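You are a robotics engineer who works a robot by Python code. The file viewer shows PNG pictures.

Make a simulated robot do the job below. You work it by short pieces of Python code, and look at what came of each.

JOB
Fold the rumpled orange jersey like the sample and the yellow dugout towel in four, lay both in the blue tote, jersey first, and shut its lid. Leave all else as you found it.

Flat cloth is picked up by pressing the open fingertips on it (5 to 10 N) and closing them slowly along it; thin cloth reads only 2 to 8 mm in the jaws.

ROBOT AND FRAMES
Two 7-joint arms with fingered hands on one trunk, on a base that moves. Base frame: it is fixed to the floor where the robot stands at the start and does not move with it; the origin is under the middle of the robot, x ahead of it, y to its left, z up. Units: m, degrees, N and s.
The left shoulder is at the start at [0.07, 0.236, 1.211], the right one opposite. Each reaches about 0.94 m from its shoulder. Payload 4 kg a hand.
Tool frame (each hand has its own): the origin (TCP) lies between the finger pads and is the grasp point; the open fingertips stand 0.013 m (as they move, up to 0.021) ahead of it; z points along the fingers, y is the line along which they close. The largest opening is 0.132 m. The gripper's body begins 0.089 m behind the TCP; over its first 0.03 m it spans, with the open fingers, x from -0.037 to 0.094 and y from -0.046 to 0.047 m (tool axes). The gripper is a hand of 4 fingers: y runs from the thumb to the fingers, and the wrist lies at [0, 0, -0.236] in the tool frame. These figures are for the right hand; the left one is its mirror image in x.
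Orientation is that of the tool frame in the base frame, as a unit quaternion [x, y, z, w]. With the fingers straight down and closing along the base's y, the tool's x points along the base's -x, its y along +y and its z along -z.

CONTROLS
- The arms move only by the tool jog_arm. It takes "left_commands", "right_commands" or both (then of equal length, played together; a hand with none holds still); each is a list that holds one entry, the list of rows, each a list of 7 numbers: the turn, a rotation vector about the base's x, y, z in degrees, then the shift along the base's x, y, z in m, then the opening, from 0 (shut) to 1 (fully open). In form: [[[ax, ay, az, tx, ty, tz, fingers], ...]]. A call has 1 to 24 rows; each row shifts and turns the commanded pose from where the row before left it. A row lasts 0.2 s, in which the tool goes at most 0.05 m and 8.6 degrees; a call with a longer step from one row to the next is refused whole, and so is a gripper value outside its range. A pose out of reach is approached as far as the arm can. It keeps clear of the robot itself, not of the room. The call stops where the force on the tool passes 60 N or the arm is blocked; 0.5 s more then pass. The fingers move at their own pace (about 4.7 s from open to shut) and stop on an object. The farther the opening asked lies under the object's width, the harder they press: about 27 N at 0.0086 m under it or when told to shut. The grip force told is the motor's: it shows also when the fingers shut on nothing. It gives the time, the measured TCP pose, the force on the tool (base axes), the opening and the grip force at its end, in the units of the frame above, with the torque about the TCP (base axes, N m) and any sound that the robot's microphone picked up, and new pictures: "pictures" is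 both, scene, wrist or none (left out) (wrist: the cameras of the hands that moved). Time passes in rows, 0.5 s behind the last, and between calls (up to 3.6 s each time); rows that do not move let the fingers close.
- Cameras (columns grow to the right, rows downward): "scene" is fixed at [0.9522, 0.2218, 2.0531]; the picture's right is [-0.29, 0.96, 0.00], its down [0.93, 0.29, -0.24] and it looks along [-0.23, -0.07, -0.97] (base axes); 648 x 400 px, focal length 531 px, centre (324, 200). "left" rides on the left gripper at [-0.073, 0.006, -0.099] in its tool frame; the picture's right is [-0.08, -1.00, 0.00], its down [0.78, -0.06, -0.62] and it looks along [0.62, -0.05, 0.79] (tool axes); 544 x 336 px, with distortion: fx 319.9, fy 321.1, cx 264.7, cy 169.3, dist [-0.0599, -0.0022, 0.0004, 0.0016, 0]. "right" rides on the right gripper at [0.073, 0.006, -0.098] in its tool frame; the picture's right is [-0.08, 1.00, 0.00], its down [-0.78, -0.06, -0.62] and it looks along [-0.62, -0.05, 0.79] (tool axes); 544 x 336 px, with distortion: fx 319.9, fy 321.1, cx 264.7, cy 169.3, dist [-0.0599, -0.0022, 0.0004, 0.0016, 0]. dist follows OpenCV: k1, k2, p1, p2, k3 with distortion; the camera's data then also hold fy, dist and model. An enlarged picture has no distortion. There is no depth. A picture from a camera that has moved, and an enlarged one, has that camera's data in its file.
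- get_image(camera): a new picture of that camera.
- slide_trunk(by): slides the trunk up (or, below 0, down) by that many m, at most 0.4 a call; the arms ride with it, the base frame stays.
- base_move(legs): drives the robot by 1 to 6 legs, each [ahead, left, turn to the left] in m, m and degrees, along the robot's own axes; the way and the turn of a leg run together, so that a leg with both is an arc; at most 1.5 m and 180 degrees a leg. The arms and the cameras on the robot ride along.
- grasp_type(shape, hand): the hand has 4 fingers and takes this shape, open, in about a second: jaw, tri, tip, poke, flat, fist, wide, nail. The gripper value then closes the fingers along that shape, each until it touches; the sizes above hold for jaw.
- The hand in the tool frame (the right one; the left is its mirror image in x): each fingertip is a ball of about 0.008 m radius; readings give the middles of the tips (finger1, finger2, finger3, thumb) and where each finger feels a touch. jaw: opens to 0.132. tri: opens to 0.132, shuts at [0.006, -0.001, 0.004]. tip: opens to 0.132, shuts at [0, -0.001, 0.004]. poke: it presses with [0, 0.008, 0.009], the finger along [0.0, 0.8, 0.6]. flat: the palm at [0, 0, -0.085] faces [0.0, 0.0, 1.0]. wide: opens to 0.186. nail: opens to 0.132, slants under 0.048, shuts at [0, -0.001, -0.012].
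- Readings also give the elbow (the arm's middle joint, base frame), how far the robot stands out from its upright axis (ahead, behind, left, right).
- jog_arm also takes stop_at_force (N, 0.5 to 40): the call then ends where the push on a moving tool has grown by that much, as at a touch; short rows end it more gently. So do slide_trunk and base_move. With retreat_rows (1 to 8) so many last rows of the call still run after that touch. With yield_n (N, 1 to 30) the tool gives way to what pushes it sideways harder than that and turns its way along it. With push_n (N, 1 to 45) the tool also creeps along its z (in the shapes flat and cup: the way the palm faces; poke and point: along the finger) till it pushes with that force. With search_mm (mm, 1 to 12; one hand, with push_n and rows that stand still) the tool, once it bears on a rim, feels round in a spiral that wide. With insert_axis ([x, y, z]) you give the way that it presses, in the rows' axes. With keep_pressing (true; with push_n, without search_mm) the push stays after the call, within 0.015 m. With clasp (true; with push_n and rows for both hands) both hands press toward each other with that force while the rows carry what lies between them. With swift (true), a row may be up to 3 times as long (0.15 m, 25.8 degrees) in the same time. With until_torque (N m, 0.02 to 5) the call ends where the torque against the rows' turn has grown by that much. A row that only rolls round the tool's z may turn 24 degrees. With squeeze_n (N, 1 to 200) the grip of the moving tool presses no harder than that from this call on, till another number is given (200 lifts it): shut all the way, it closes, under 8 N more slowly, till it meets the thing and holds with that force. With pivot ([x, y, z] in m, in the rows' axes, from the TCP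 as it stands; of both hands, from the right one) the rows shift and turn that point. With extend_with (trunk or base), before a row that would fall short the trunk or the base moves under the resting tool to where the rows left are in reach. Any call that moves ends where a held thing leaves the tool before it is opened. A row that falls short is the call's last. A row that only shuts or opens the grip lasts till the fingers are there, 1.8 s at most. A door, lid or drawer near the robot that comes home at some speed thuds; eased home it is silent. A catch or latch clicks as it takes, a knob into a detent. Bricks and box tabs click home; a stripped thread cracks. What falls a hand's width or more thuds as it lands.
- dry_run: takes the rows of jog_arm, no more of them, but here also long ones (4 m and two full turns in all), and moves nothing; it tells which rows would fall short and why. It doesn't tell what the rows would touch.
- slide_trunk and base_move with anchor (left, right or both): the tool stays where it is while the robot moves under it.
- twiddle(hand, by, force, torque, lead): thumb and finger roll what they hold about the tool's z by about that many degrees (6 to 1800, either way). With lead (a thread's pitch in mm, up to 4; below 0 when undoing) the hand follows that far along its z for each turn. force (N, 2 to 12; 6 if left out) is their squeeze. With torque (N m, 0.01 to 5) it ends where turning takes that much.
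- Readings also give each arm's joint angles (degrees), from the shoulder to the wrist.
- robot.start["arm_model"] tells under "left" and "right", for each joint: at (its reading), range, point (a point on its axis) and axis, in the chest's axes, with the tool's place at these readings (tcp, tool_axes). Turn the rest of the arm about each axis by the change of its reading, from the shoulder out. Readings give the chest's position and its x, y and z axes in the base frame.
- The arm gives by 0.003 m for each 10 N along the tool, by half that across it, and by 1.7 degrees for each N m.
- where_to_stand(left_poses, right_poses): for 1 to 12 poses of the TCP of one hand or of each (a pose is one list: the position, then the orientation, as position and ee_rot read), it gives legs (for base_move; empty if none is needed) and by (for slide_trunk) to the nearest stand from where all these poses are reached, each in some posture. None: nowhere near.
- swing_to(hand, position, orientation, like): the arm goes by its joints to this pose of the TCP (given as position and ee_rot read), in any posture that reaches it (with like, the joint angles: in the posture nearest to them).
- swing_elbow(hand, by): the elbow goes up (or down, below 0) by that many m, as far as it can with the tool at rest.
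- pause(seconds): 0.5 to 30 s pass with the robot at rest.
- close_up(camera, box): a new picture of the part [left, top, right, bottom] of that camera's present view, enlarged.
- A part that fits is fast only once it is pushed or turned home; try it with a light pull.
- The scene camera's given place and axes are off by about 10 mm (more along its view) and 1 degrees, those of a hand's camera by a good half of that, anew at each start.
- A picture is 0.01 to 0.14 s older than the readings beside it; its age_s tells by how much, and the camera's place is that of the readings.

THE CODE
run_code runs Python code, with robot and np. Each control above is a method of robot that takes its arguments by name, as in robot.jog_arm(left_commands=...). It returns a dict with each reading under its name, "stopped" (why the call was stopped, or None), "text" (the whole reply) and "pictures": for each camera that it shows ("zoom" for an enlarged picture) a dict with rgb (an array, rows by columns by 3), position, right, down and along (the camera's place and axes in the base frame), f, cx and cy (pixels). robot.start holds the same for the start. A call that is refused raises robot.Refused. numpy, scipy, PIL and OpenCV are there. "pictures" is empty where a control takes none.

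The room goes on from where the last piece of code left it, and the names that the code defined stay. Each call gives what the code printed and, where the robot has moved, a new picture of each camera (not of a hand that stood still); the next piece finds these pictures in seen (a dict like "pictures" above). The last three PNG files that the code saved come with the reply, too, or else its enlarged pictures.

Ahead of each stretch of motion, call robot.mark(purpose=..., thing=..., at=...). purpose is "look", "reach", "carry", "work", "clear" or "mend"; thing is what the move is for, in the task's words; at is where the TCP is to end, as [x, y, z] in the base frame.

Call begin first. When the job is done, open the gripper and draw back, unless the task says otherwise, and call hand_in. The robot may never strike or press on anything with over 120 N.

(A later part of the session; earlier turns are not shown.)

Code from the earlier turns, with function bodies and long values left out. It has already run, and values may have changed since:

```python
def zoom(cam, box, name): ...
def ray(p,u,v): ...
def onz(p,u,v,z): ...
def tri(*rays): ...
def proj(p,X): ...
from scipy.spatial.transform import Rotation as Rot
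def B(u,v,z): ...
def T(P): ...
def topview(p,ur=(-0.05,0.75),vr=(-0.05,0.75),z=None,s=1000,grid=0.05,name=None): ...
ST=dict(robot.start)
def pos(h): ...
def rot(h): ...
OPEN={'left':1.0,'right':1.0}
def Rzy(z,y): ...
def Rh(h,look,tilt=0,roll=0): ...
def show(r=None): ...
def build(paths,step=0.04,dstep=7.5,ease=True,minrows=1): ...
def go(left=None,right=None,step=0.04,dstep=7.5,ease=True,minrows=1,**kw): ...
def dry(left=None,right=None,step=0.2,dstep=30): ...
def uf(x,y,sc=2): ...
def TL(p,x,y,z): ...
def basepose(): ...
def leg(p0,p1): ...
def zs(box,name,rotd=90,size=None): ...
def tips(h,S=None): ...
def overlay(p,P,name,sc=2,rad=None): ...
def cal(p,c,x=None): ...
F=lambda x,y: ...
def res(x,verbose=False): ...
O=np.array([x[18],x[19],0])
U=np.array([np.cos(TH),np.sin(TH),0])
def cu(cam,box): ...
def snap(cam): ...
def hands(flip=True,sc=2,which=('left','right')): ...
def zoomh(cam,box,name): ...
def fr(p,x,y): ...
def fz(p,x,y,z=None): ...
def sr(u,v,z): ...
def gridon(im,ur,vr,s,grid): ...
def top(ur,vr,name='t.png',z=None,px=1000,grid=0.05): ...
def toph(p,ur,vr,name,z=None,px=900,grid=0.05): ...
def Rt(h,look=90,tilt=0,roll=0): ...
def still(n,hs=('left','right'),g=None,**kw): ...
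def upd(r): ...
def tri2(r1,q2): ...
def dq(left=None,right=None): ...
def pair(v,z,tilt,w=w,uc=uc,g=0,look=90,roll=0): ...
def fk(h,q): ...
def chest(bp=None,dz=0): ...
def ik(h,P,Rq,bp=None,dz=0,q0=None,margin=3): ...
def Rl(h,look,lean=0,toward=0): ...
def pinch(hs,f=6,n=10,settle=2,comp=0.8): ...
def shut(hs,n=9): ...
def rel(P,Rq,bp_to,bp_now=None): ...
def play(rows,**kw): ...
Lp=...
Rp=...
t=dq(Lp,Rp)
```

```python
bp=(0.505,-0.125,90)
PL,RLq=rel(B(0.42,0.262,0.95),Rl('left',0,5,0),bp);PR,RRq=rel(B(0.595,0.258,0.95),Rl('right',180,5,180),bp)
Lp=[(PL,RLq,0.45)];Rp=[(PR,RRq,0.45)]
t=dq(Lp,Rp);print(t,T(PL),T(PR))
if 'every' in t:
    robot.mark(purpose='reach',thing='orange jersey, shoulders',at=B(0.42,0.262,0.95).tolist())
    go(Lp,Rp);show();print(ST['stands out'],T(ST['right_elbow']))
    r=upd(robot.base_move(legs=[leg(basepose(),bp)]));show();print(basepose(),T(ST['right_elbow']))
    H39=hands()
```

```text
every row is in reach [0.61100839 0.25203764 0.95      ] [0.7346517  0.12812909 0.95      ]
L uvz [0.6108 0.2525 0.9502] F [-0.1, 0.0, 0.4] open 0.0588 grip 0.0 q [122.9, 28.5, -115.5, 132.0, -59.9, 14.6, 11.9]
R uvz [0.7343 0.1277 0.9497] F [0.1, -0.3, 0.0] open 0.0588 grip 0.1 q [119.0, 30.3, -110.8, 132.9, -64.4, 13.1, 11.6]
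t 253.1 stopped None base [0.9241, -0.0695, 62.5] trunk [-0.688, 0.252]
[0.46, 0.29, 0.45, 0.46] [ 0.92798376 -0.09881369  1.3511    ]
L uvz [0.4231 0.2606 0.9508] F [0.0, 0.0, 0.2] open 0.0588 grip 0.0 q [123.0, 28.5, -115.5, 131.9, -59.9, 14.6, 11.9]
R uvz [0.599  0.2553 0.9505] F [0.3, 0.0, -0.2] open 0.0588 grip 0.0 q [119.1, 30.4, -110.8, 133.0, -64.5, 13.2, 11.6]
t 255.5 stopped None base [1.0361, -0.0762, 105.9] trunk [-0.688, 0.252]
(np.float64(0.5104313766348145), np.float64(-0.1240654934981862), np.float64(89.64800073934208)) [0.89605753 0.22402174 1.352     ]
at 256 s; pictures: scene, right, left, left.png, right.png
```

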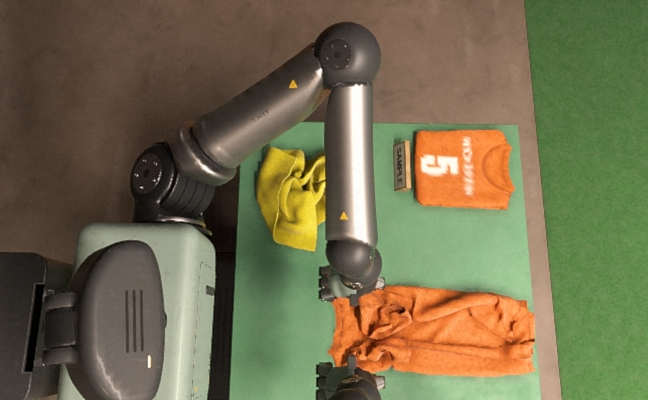

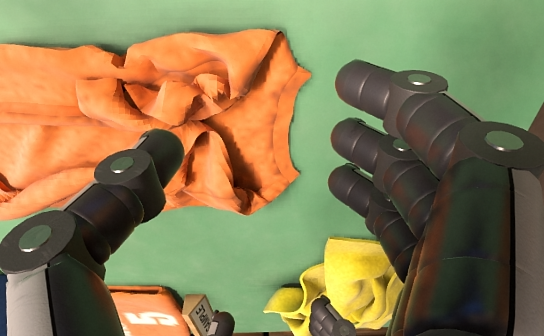

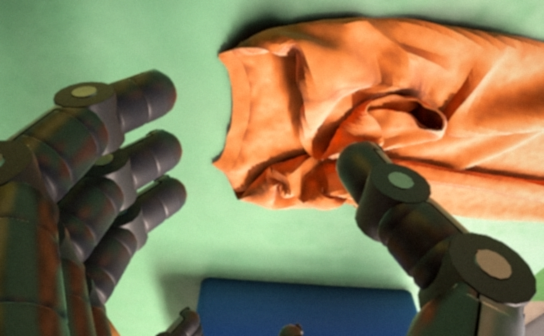

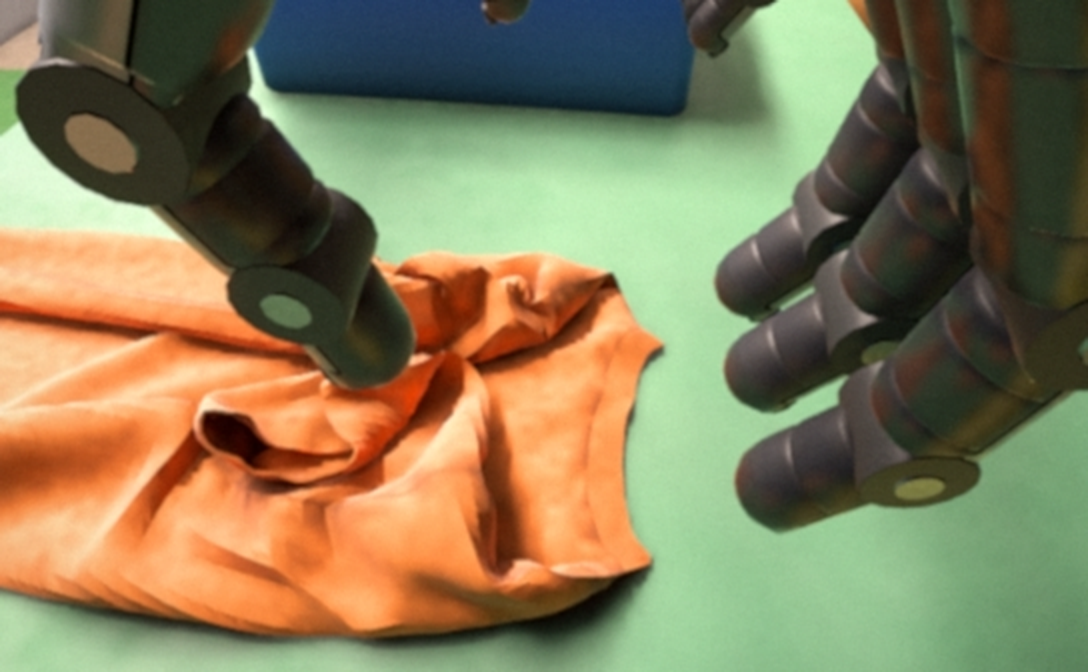

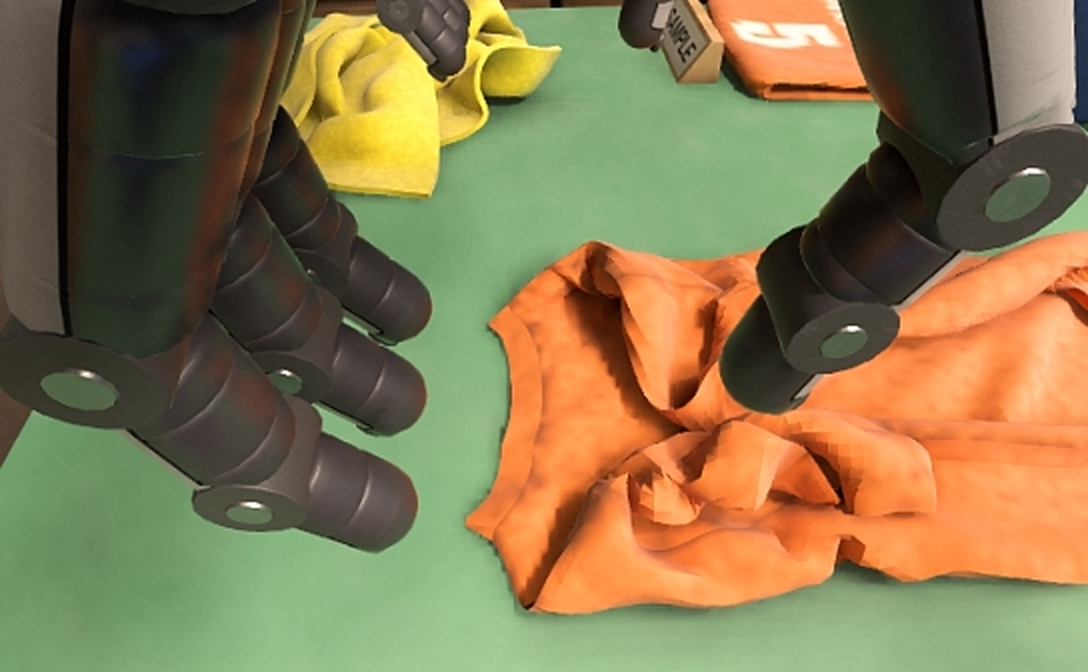

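```python
Lp=[(B(0.434,0.253,0.87),Rl('left',0,3,0),0.38),(B(0.436,0.253,0.823),Rl('left',0,3,0),0.38)]
Rp=[(B(0.584,0.248,0.87),Rl('right',180,3,180),0.38),(B(0.581,0.248,0.823),Rl('right',180,3,180),0.38)]
t=dq(Lp,Rp);print(t)
if 'every' in t:
    robot.mark(purpose='reach',thing='orange jersey, shoulders',at=Lp[-1][0].tolist())
    go(Lp,Rp,step=0.025);show()
    pinch(('left','right'),comp=-0.15,n=11,f=6)
    H40=hands()
    top((0.3,0.67),(0.14,0.70),z=0.81,name='a.png',px=1000);
```

```text
every row is in reach
L uvz [0.4362 0.253  0.8236] F [0.1, 0.1, 0.5] open 0.0496 grip 0.1 q [106.8, 19.5, -124.2, 125.8, -55.0, -3.5, 10.7]
R uvz [0.5815 0.248  0.8234] F [0.1, 0.3, 0.2] open 0.0512 grip 0.1 q [103.4, 20.9, -120.2, 125.9, -59.3, -4.7, 10.2]
t 257.4 stopped None base [1.0362, -0.0762, 105.9] trunk [-0.688, 0.252]
L uvz [0.4371 0.2573 0.8173] F [-1.0, 1.5, 7.9] open 0.0 grip 26.6 q [105.9, 19.3, -124.5, 124.5, -54.8, -3.8, 9.7]
R uvz [0.58   0.2522 0.8156] F [-0.1, 1.8, 6.7] open 0.0012 grip 26.9 q [102.3, 20.7, -120.5, 124.4, -59.0, -5.2, 9.0]
t 264.4 stopped None base [1.0361, -0.0762, 105.9] trunk [-0.688, 0.252]
left [[-0.0233, -0.0055, -0.0015], [0.0001, 0.014, 0.0061], [0.0226, -0.0049, -0.0007], [-0.0003, -0.0015, -0.0002]] None
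right [[0.0232, -0.0042, -0.0003], [0.0, 0.0148, 0.006], [-0.0235, -0.0029, 0.0006], [0.0005, 0.0, -0.0012]] [None, [0.005, 0.0133, 0.0146], None, None]
at 265 s; pictures: scene, right, left, left.png, right.png, a.png
```

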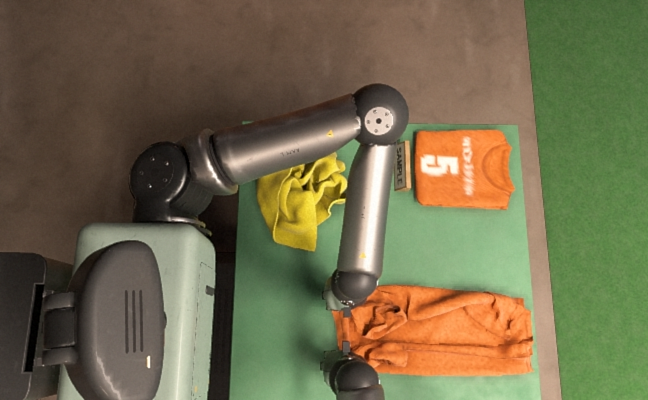

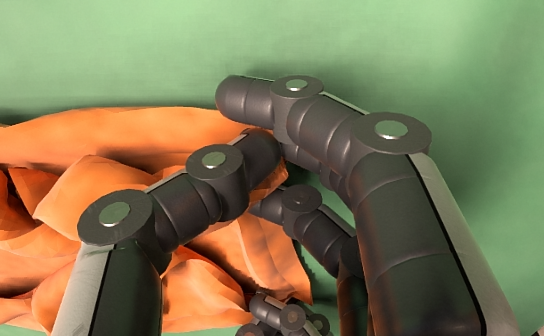

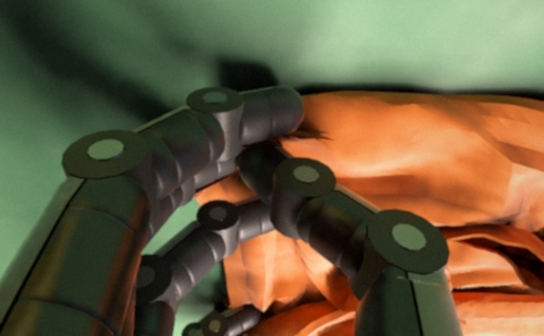

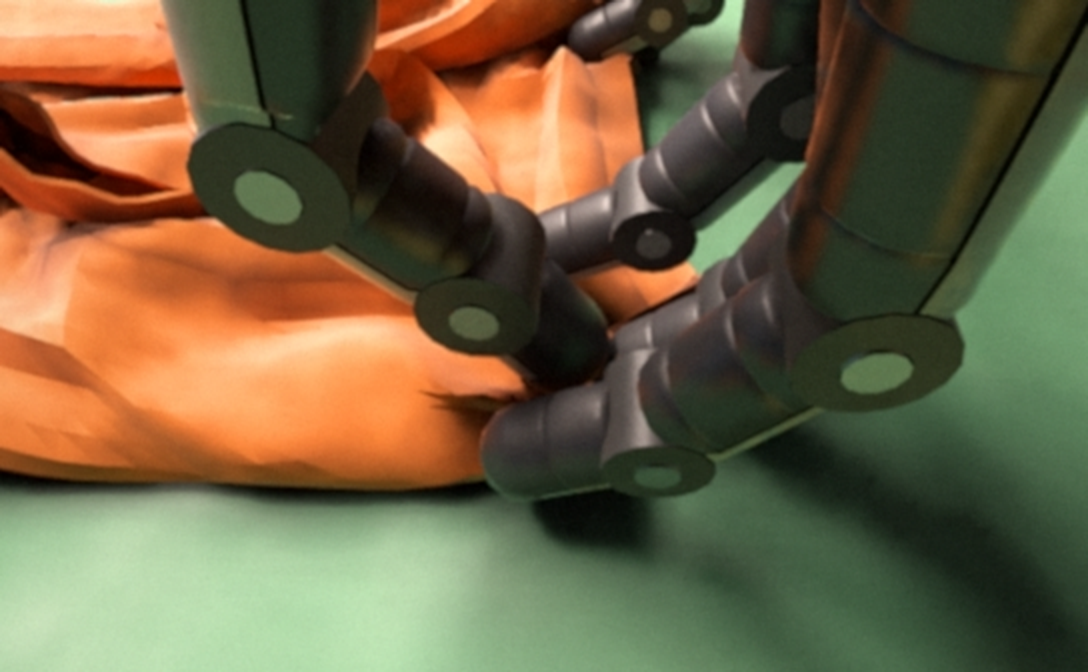

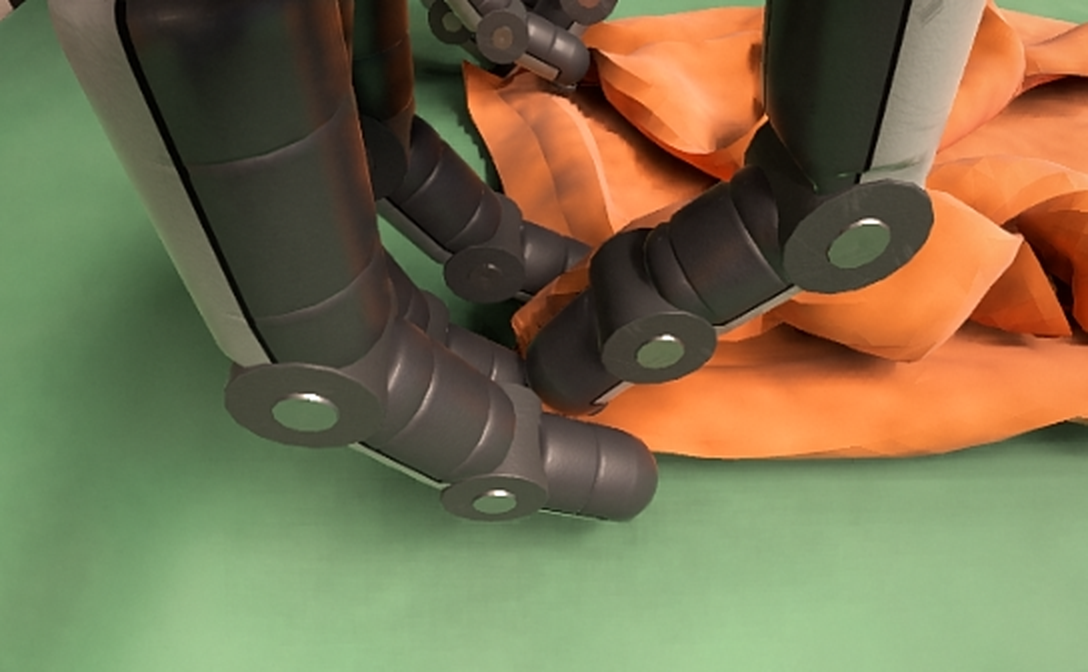

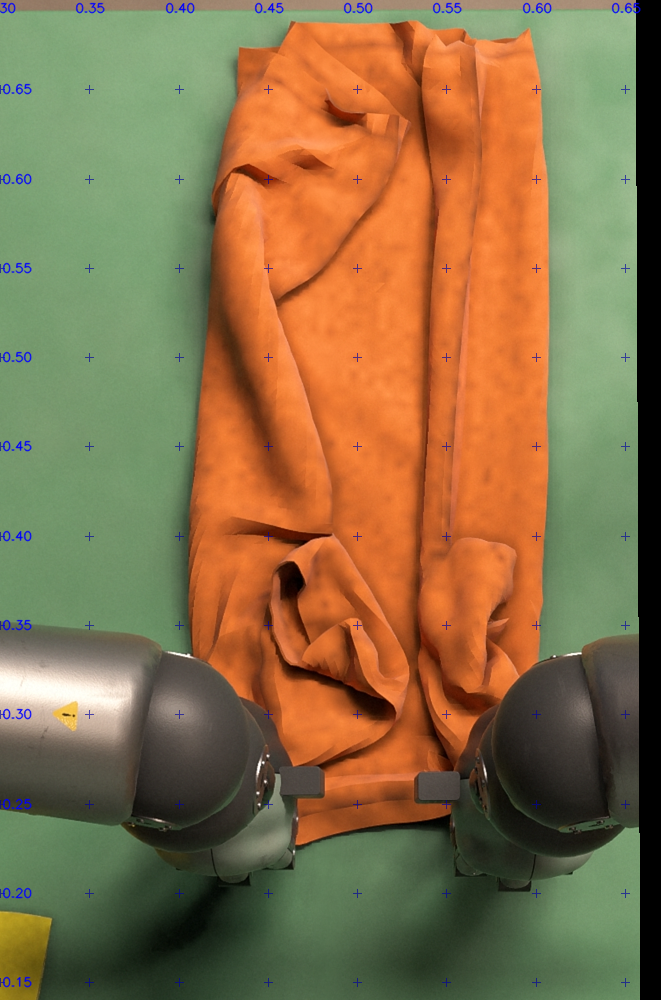

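```python
robot.mark(purpose='work',thing='orange jersey, collar half',at=B(0.437,0.268,0.865).tolist())
go([(B(0.437,0.268,0.865),None,0)],[(B(0.58,0.264,0.865),None,0)],step=0.01);show();print(ST['left_fingertips'],ST['right_fingertips'])
H41=hands()
```

```text
L uvz [0.4363 0.2669 0.8634] F [0.0, 0.2, 0.3] open 0.0 grip 27.0 q [111.2, 21.6, -120.8, 126.1, -57.6, 2.6, 10.4]
R uvz [0.5804 0.2634 0.862 ] F [0.1, 0.4, -0.3] open 0.0 grip 27.1 q [107.5, 22.6, -116.5, 125.8, -61.9, 1.3, 9.8]
t 266.6 stopped None base [1.0361, -0.0762, 105.9] trunk [-0.688, 0.252]
[[-0.0232, -0.0071, -0.0012], [-0.0006, 0.0165, 0.0069], [0.0225, -0.0069, -0.0012], [-0.0006, 0.0012, -0.0007]] [[0.0234, -0.0086, -0.0014], [0.0001, 0.0165, 0.0083], [-0.0231, -0.0071, -0.0009], [0.0, 0.0067, -0.0018]]
at 267 s; pictures: scene, right, left, left.png, right.png
```

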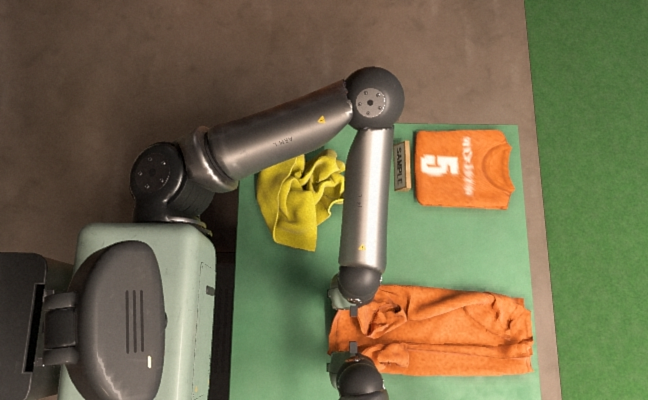

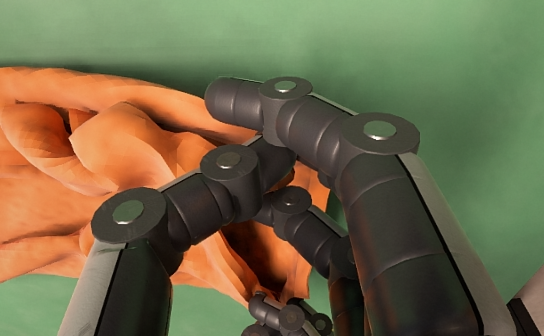

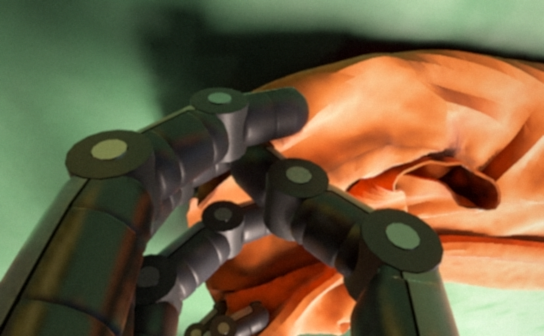

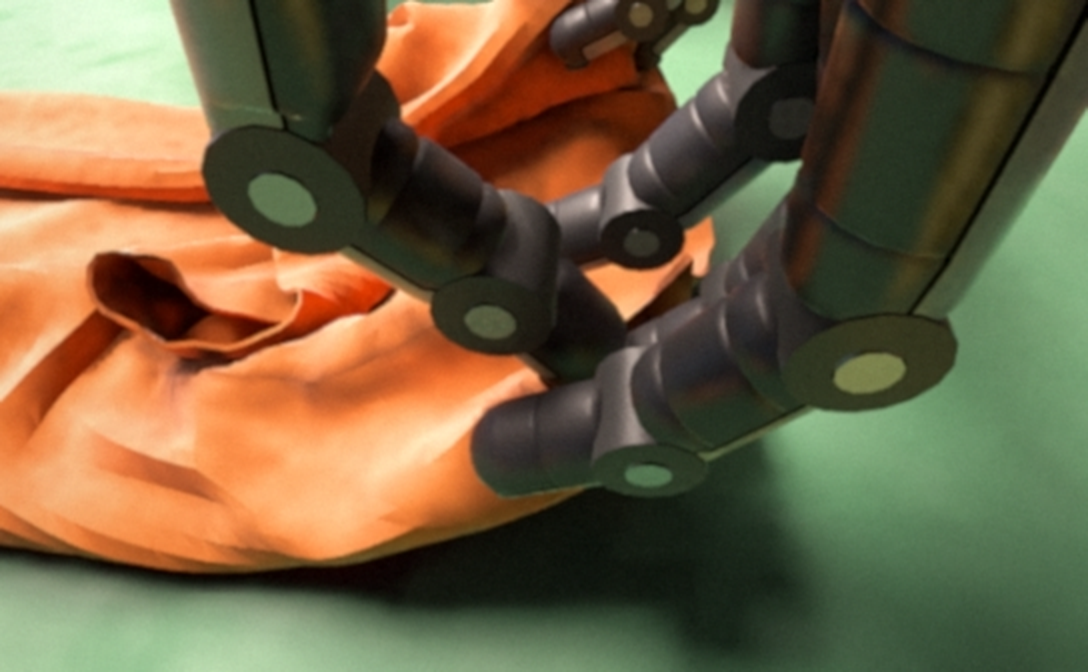

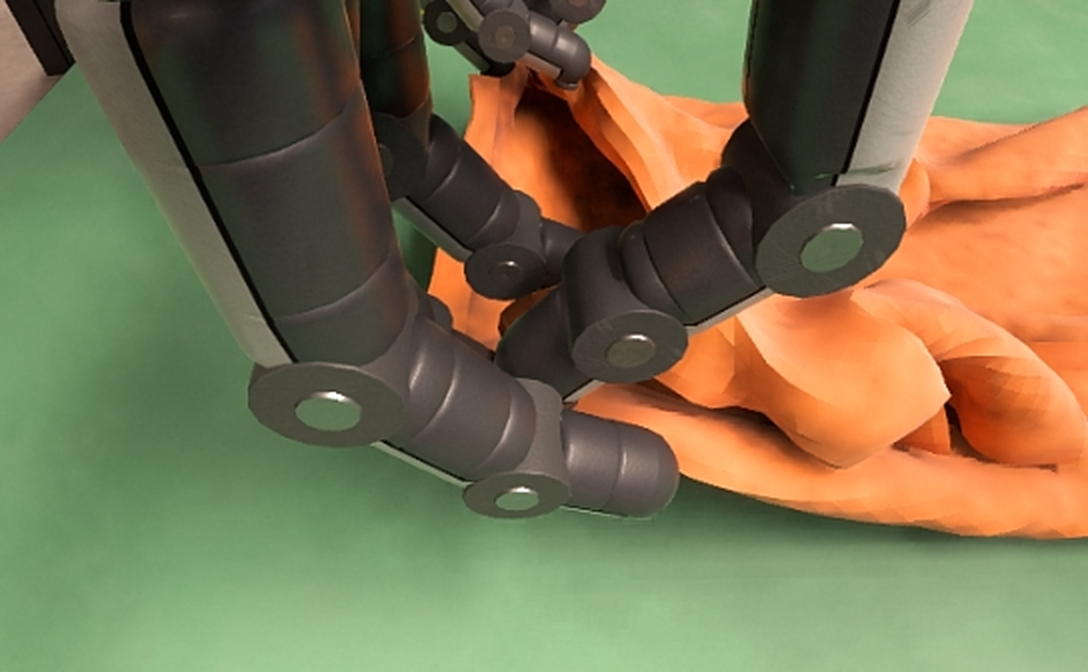

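```python
def pr(v,z,lean,uc=0.51,w=0.076,g=0,side=4):
    a=Rot.from_rotvec(U*np.radians(lean))
    return (B(uc-w,v,z),a*Rl('left',0,side,0),g),(B(uc+w,v,z),a*Rl('right',180,side,180),g)
print(T(O+pr(0,0,15)[0][1].apply([0,0,1])))
Lp,Rp=map(list,zip(pr(0.305,0.92,0,0.509,0.074),pr(0.37,0.965,0),pr(0.45,0.98,0),pr(0.54,0.955,3,0.511),pr(0.615,0.90,8,0.513),pr(0.64,0.872,11,0.514)))
t=dq(Lp+[pr(0.66,0.845,14,0.514)[0]],Rp+[pr(0.66,0.845,14,0.514)[1]]);print(t)
if 'every' in t:
    robot.mark(purpose='work',thing='orange jersey, collar half',at=Lp[-1][0].tolist())
    go(Lp,Rp,step=0.022);show()
    H42=hands()
    top((0.3,0.67),(0.35,0.75),z=0.83,name='a.png',px=900);
```

```text
[ 0.06975647  0.25818857 -0.96357288]
every row is in reach
L uvz [0.4381 0.6398 0.8719] F [0.2, -0.1, 0.4] open 0.0 grip 27.1 q [95.8, -5.7, -132.9, 31.4, -56.1, 34.0, -39.8]
R uvz [0.5906 0.6401 0.8717] F [0.3, 0.2, -0.1] open 0.0 grip 26.6 q [96.3, -5.0, -133.9, 32.8, -54.7, 34.4, -39.5]
t 272.3 stopped None base [1.0361, -0.0762, 105.9] trunk [-0.688, 0.252]
at 273 s; pictures: scene, right, left, left.png, right.png, a.png
```

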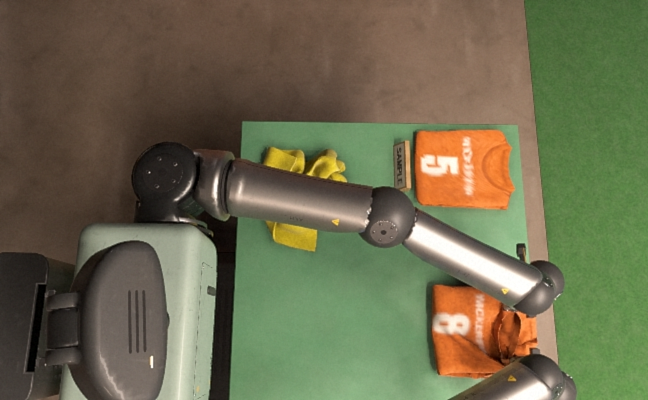

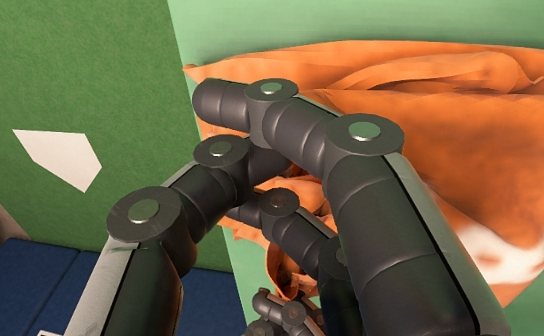

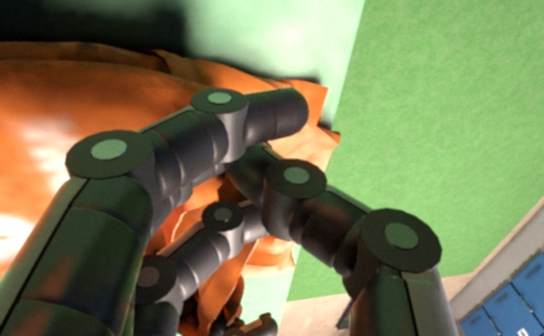

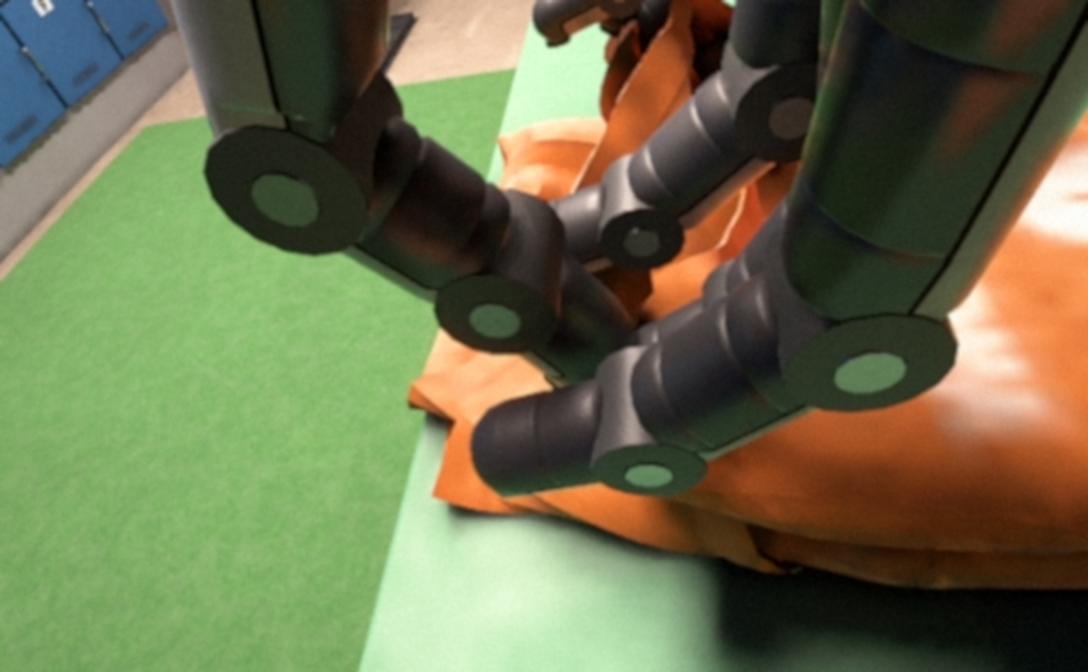

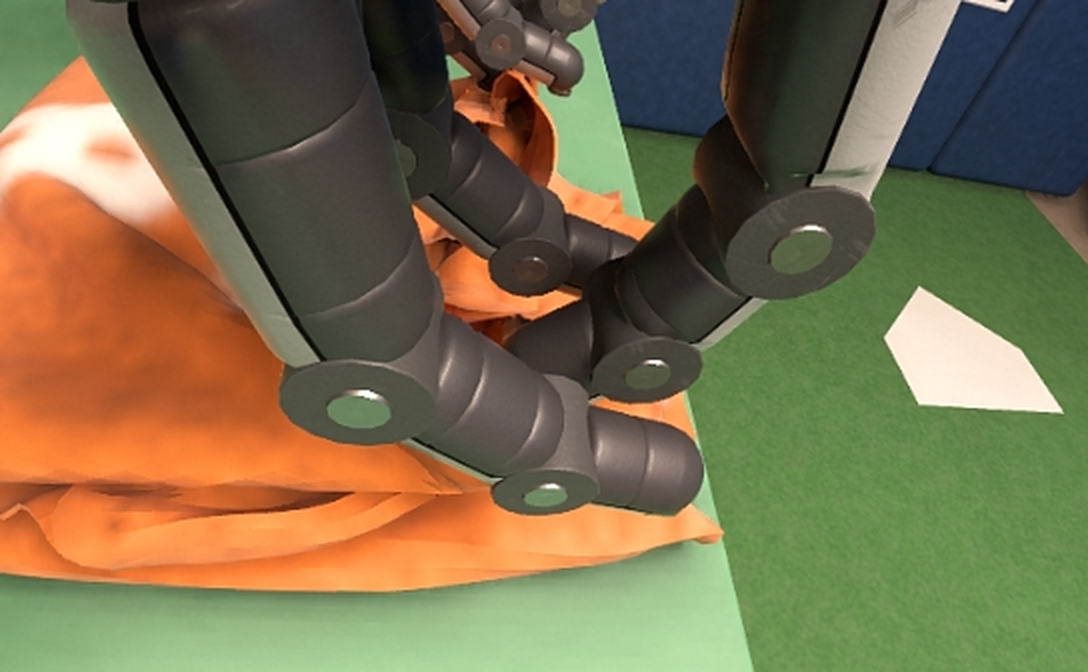

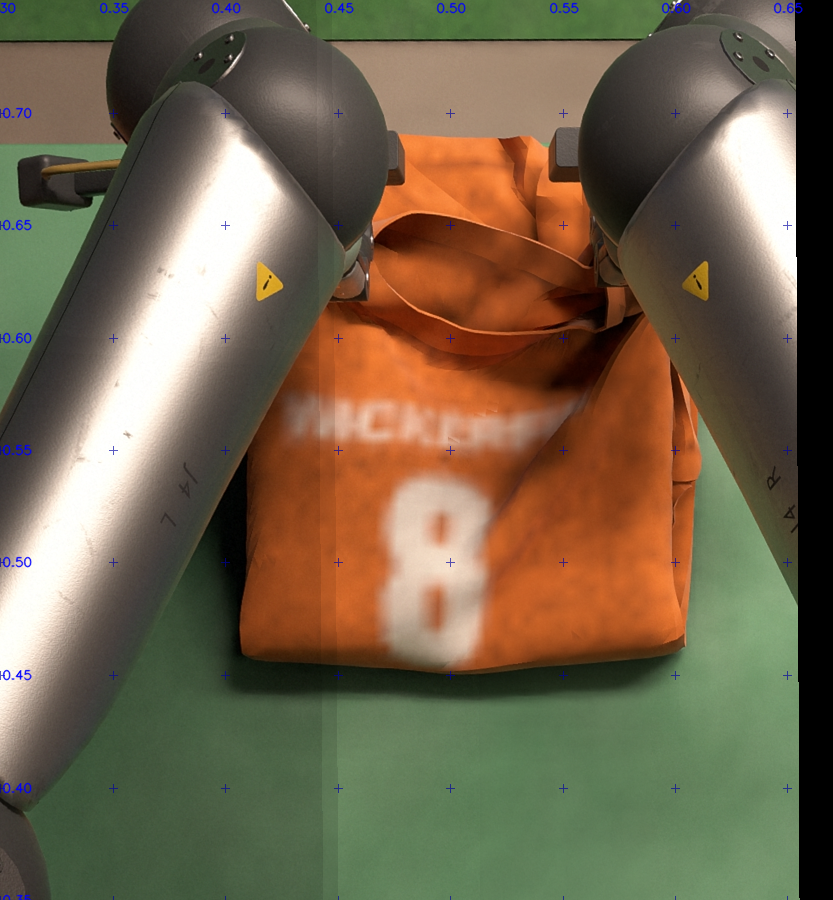

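```python
l,r_=pr(0.652,0.846,13,0.513,0.079)
go([l],[r_],step=0.01);show()
robot.mark(purpose='clear',thing='orange jersey, collar half',at=B(0.434,0.68,0.90).tolist())
l,r_=pr(0.672,0.848,17,0.513,0.079,g=0.26);l2,r2=pr(0.69,0.895,20,0.513,0.085,g=0.36)
t=dq([l,l2],[r_,r2]);print(t)
go([l],[r_],minrows=7,ease=False);show()
Lp=[l2,(B(0.30,0.47,0.96),Rt('left',20,0),0.5)];Rp=[r2,(B(0.70,0.47,1.0),Rt('right',160,0),0.5)]
go(Lp,Rp,step=0.03);show()
H43=hands()
top((0.35,0.67),(0.40,0.72),z=0.83,name='a.png',px=900);
```

```text
L uvz [0.4345 0.6518 0.8461] F [0.1, -0.3, 0.5] open 0.0 grip 27.0 q [91.6, -7.8, -136.7, 25.3, -52.1, 35.6, -39.3]
R uvz [0.5923 0.6524 0.8463] F [0.1, 0.1, 0.2] open 0.0 grip 27.4 q [91.9, -7.3, -137.3, 26.0, -50.9, 36.0, -39.0]
t 274.5 stopped None base [1.0362, -0.0762, 105.9] trunk [-0.688, 0.252]
every row is in reach
L uvz [0.4338 0.6735 0.8475] F [0.2, -0.1, 0.4] open 0.0336 grip 0.0 q [90.8, -7.1, -134.8, 24.6, -49.4, 30.8, -39.7]
R uvz [0.5912 0.6721 0.8474] F [0.5, 0.4, 0.0] open 0.0342 grip 0.1 q [90.8, -7.6, -136.4, 24.1, -48.7, 32.5, -39.3]
t 277.2 stopped None base [1.0362, -0.0762, 105.9] trunk [-0.688, 0.252]
L uvz [0.3    0.4686 0.9611] F [0.2, 0.1, 0.2] open 0.0648 grip 0.0 q [116.3, 29.3, -121.1, 88.1, -73.3, 23.1, -13.4]
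R uvz [0.6998 0.4687 1.    ] F [0.2, 0.1, -0.1] open 0.065 grip 0.1 q [120.8, 25.6, -121.9, 87.1, -73.8, 27.9, -12.7]
t 281.1 stopped None base [1.0362, -0.0762, 105.9] trunk [-0.688, 0.252]
at 281 s; pictures: scene, right, left, left.png, right.png, a.png
```

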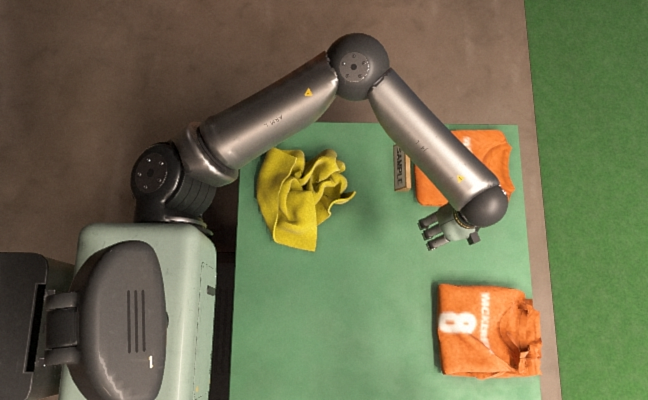

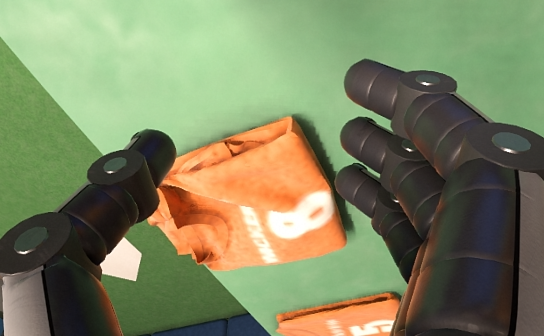

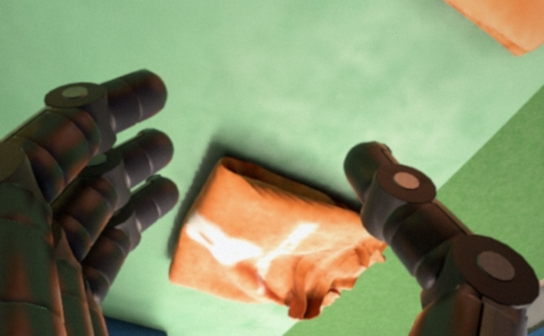

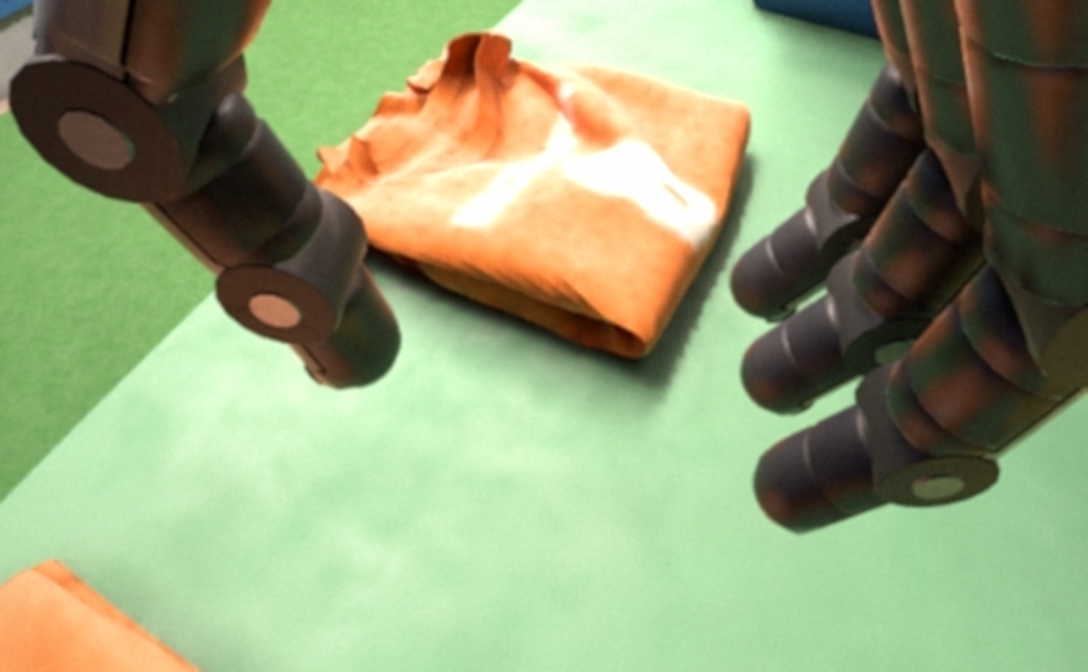

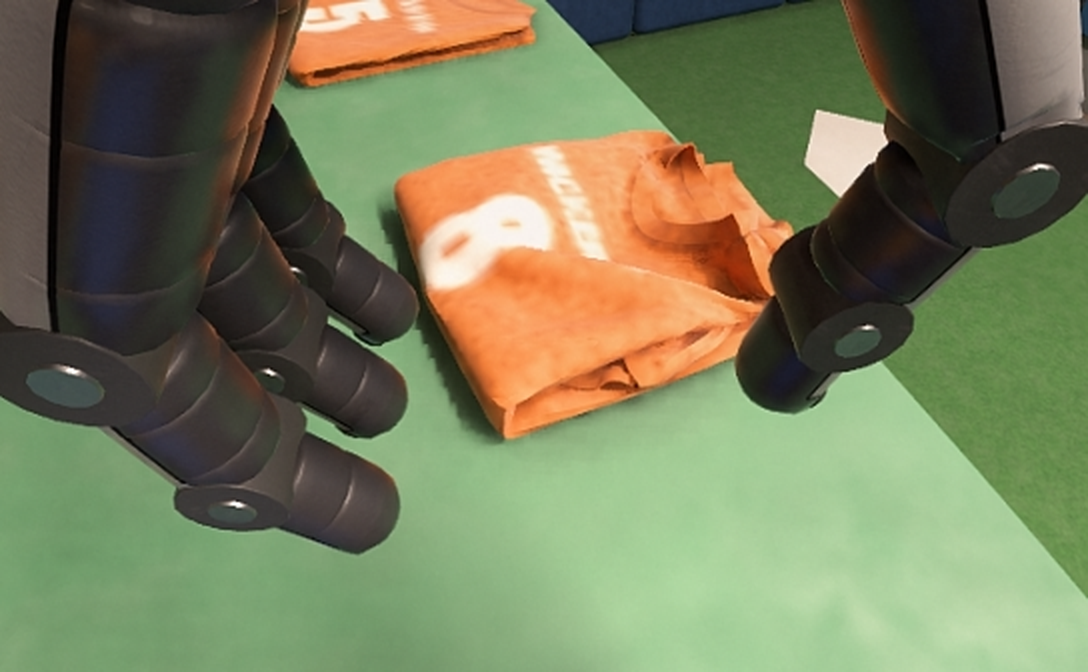

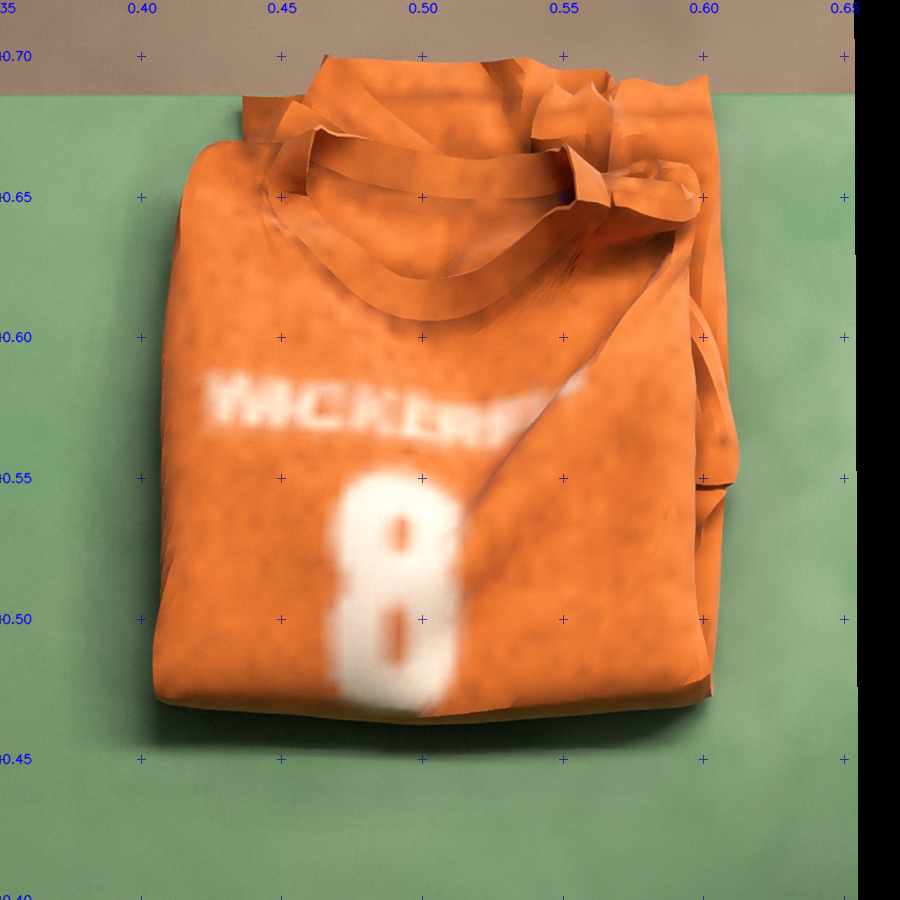

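```python
top((0.03,0.36),(0.0,0.33),z=0.83,name='a.png',px=1000,grid=0.025);
```

```text
at 281 s; pictures: a.png
```

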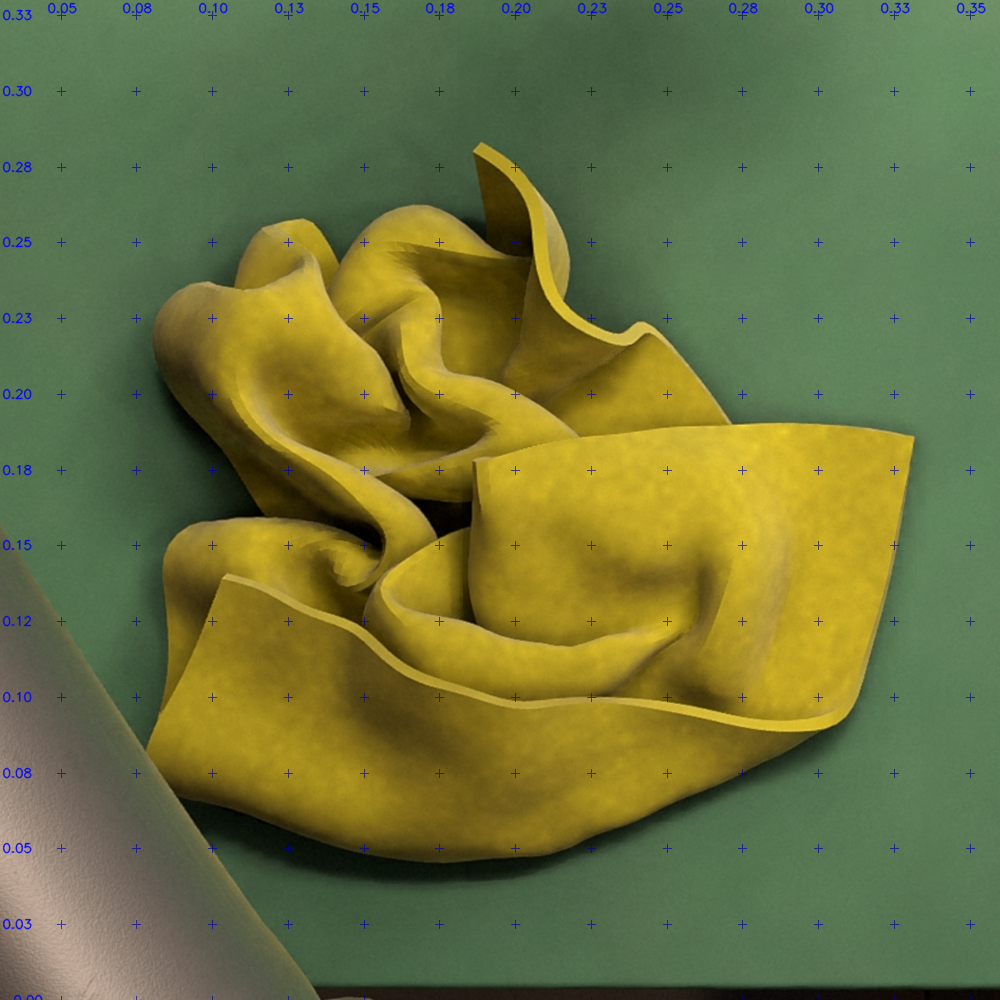

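```python
bp=(0.35,-0.28,90)
PL,RLq=rel(B(0.10,0.135,0.96),Rt('left',-10),bp);PR,RRq=rel(B(0.33,0.185,0.95),Rt('right',255),bp)
Lp=[(PL,RLq,0.45)];Rp=[(PR,RRq,0.5)]
t=dq(Lp,Rp);print(t,T(PL),T(PR))
if 'every' in t:
    robot.mark(purpose='reach',thing='yellow dugout towel',at=B(0.33,0.185,0.95).tolist())
    go(Lp,Rp);show()
    r=upd(robot.base_move(legs=[leg(basepose(),bp)]));show();print(basepose())
    H44=hands()
```

```text
every row is in reach [0.26308165 0.29243457 0.96      ] [0.49338449 0.34102062 0.95      ]
L uvz [0.2624 0.2926 0.9594] F [0.0, 0.1, 0.3] open 0.0596 grip 0.0 q [125.8, 51.5, -120.5, 130.3, -74.9, 15.1, -24.9]
R uvz [0.4929 0.3412 0.951 ] F [0.1, 0.2, -0.2] open 0.0652 grip 0.0 q [121.4, 5.0, -117.2, 104.0, -59.3, 24.5, -66.8]
t 285.0 stopped None base [1.0361, -0.0762, 105.9] trunk [-0.688, 0.252]
L uvz [0.0973 0.1313 0.9593] F [0.1, 0.2, 0.0] open 0.0596 grip 0.1 q [125.8, 51.4, -120.5, 130.3, -74.9, 15.1, -24.9]
R uvz [0.3272 0.1826 0.9507] F [0.2, 0.2, 0.0] open 0.0652 grip 0.1 q [121.4, 5.0, -117.3, 104.0, -59.3, 24.5, -66.9]
t 287.3 stopped None base [0.9209, -0.2744, 106.5] trunk [-0.688, 0.252]
(np.float64(0.34436600813768764), np.float64(-0.28210527768531246), np.float64(90.24800073934207))
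at 287 s; pictures: scene, right, left, left.png, right.png
```

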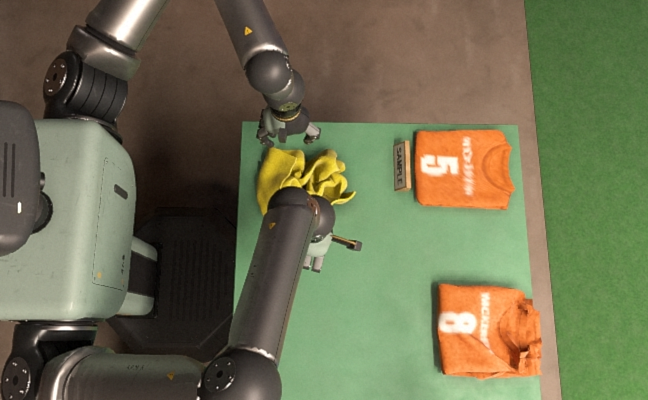

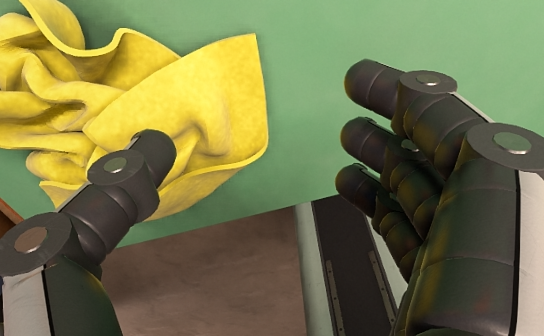

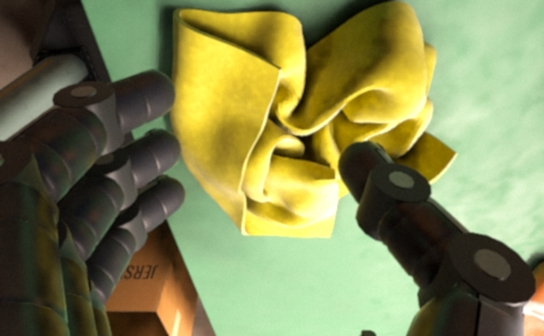

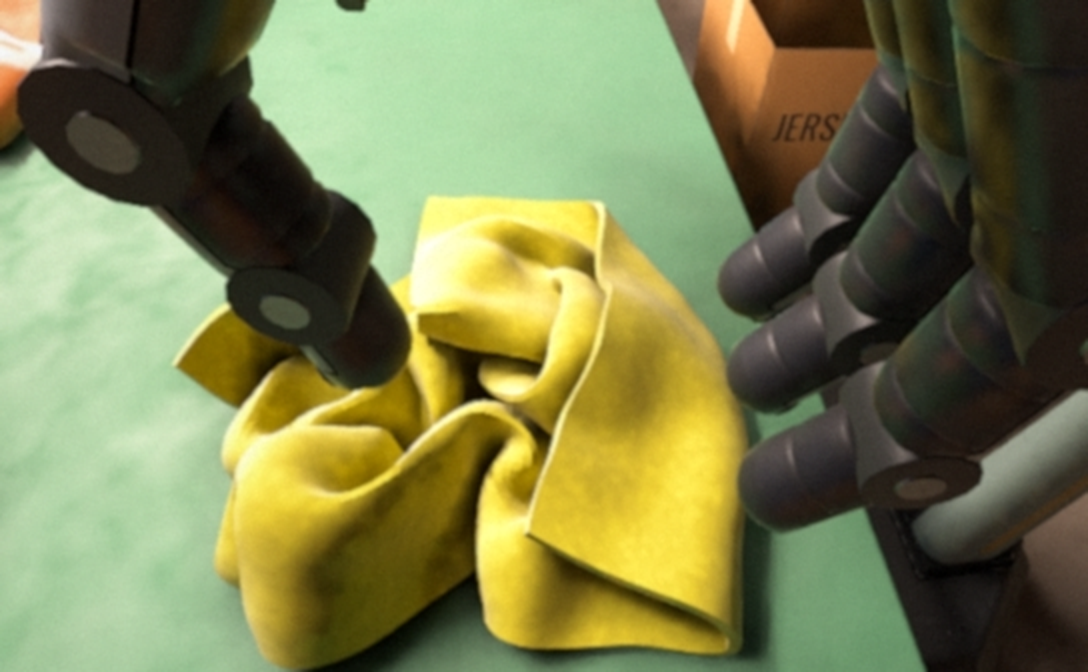

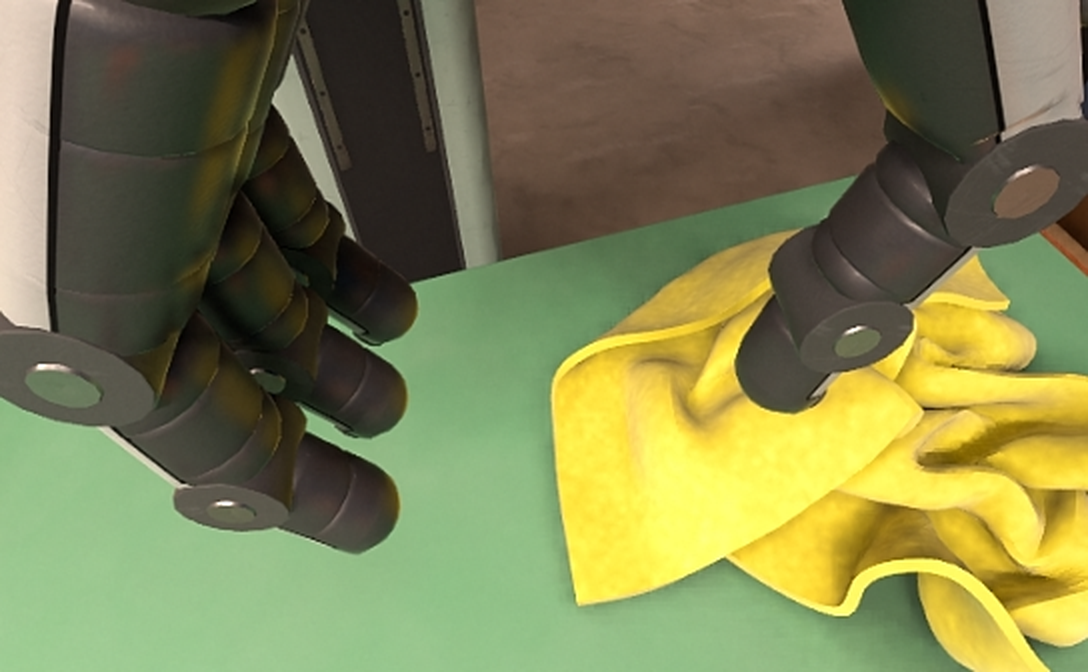

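```python
show()
H45=hands()
top((0,0.66),(-0.05,0.75),'top.png')
```

```text
L uvz [0.0973 0.1313 0.9593] F [0.1, 0.2, 0.0] open 0.0596 grip 0.1 q [125.8, 51.4, -120.5, 130.3, -74.9, 15.1, -24.9]
R uvz [0.3272 0.1826 0.9507] F [0.2, 0.2, 0.0] open 0.0652 grip 0.1 q [121.4, 5.0, -117.3, 104.0, -59.3, 24.5, -66.9]
t 287.3 stopped None base [0.9209, -0.2744, 106.5] trunk [-0.688, 0.252]
at 287 s; pictures: left.png, right.png, top.png
```

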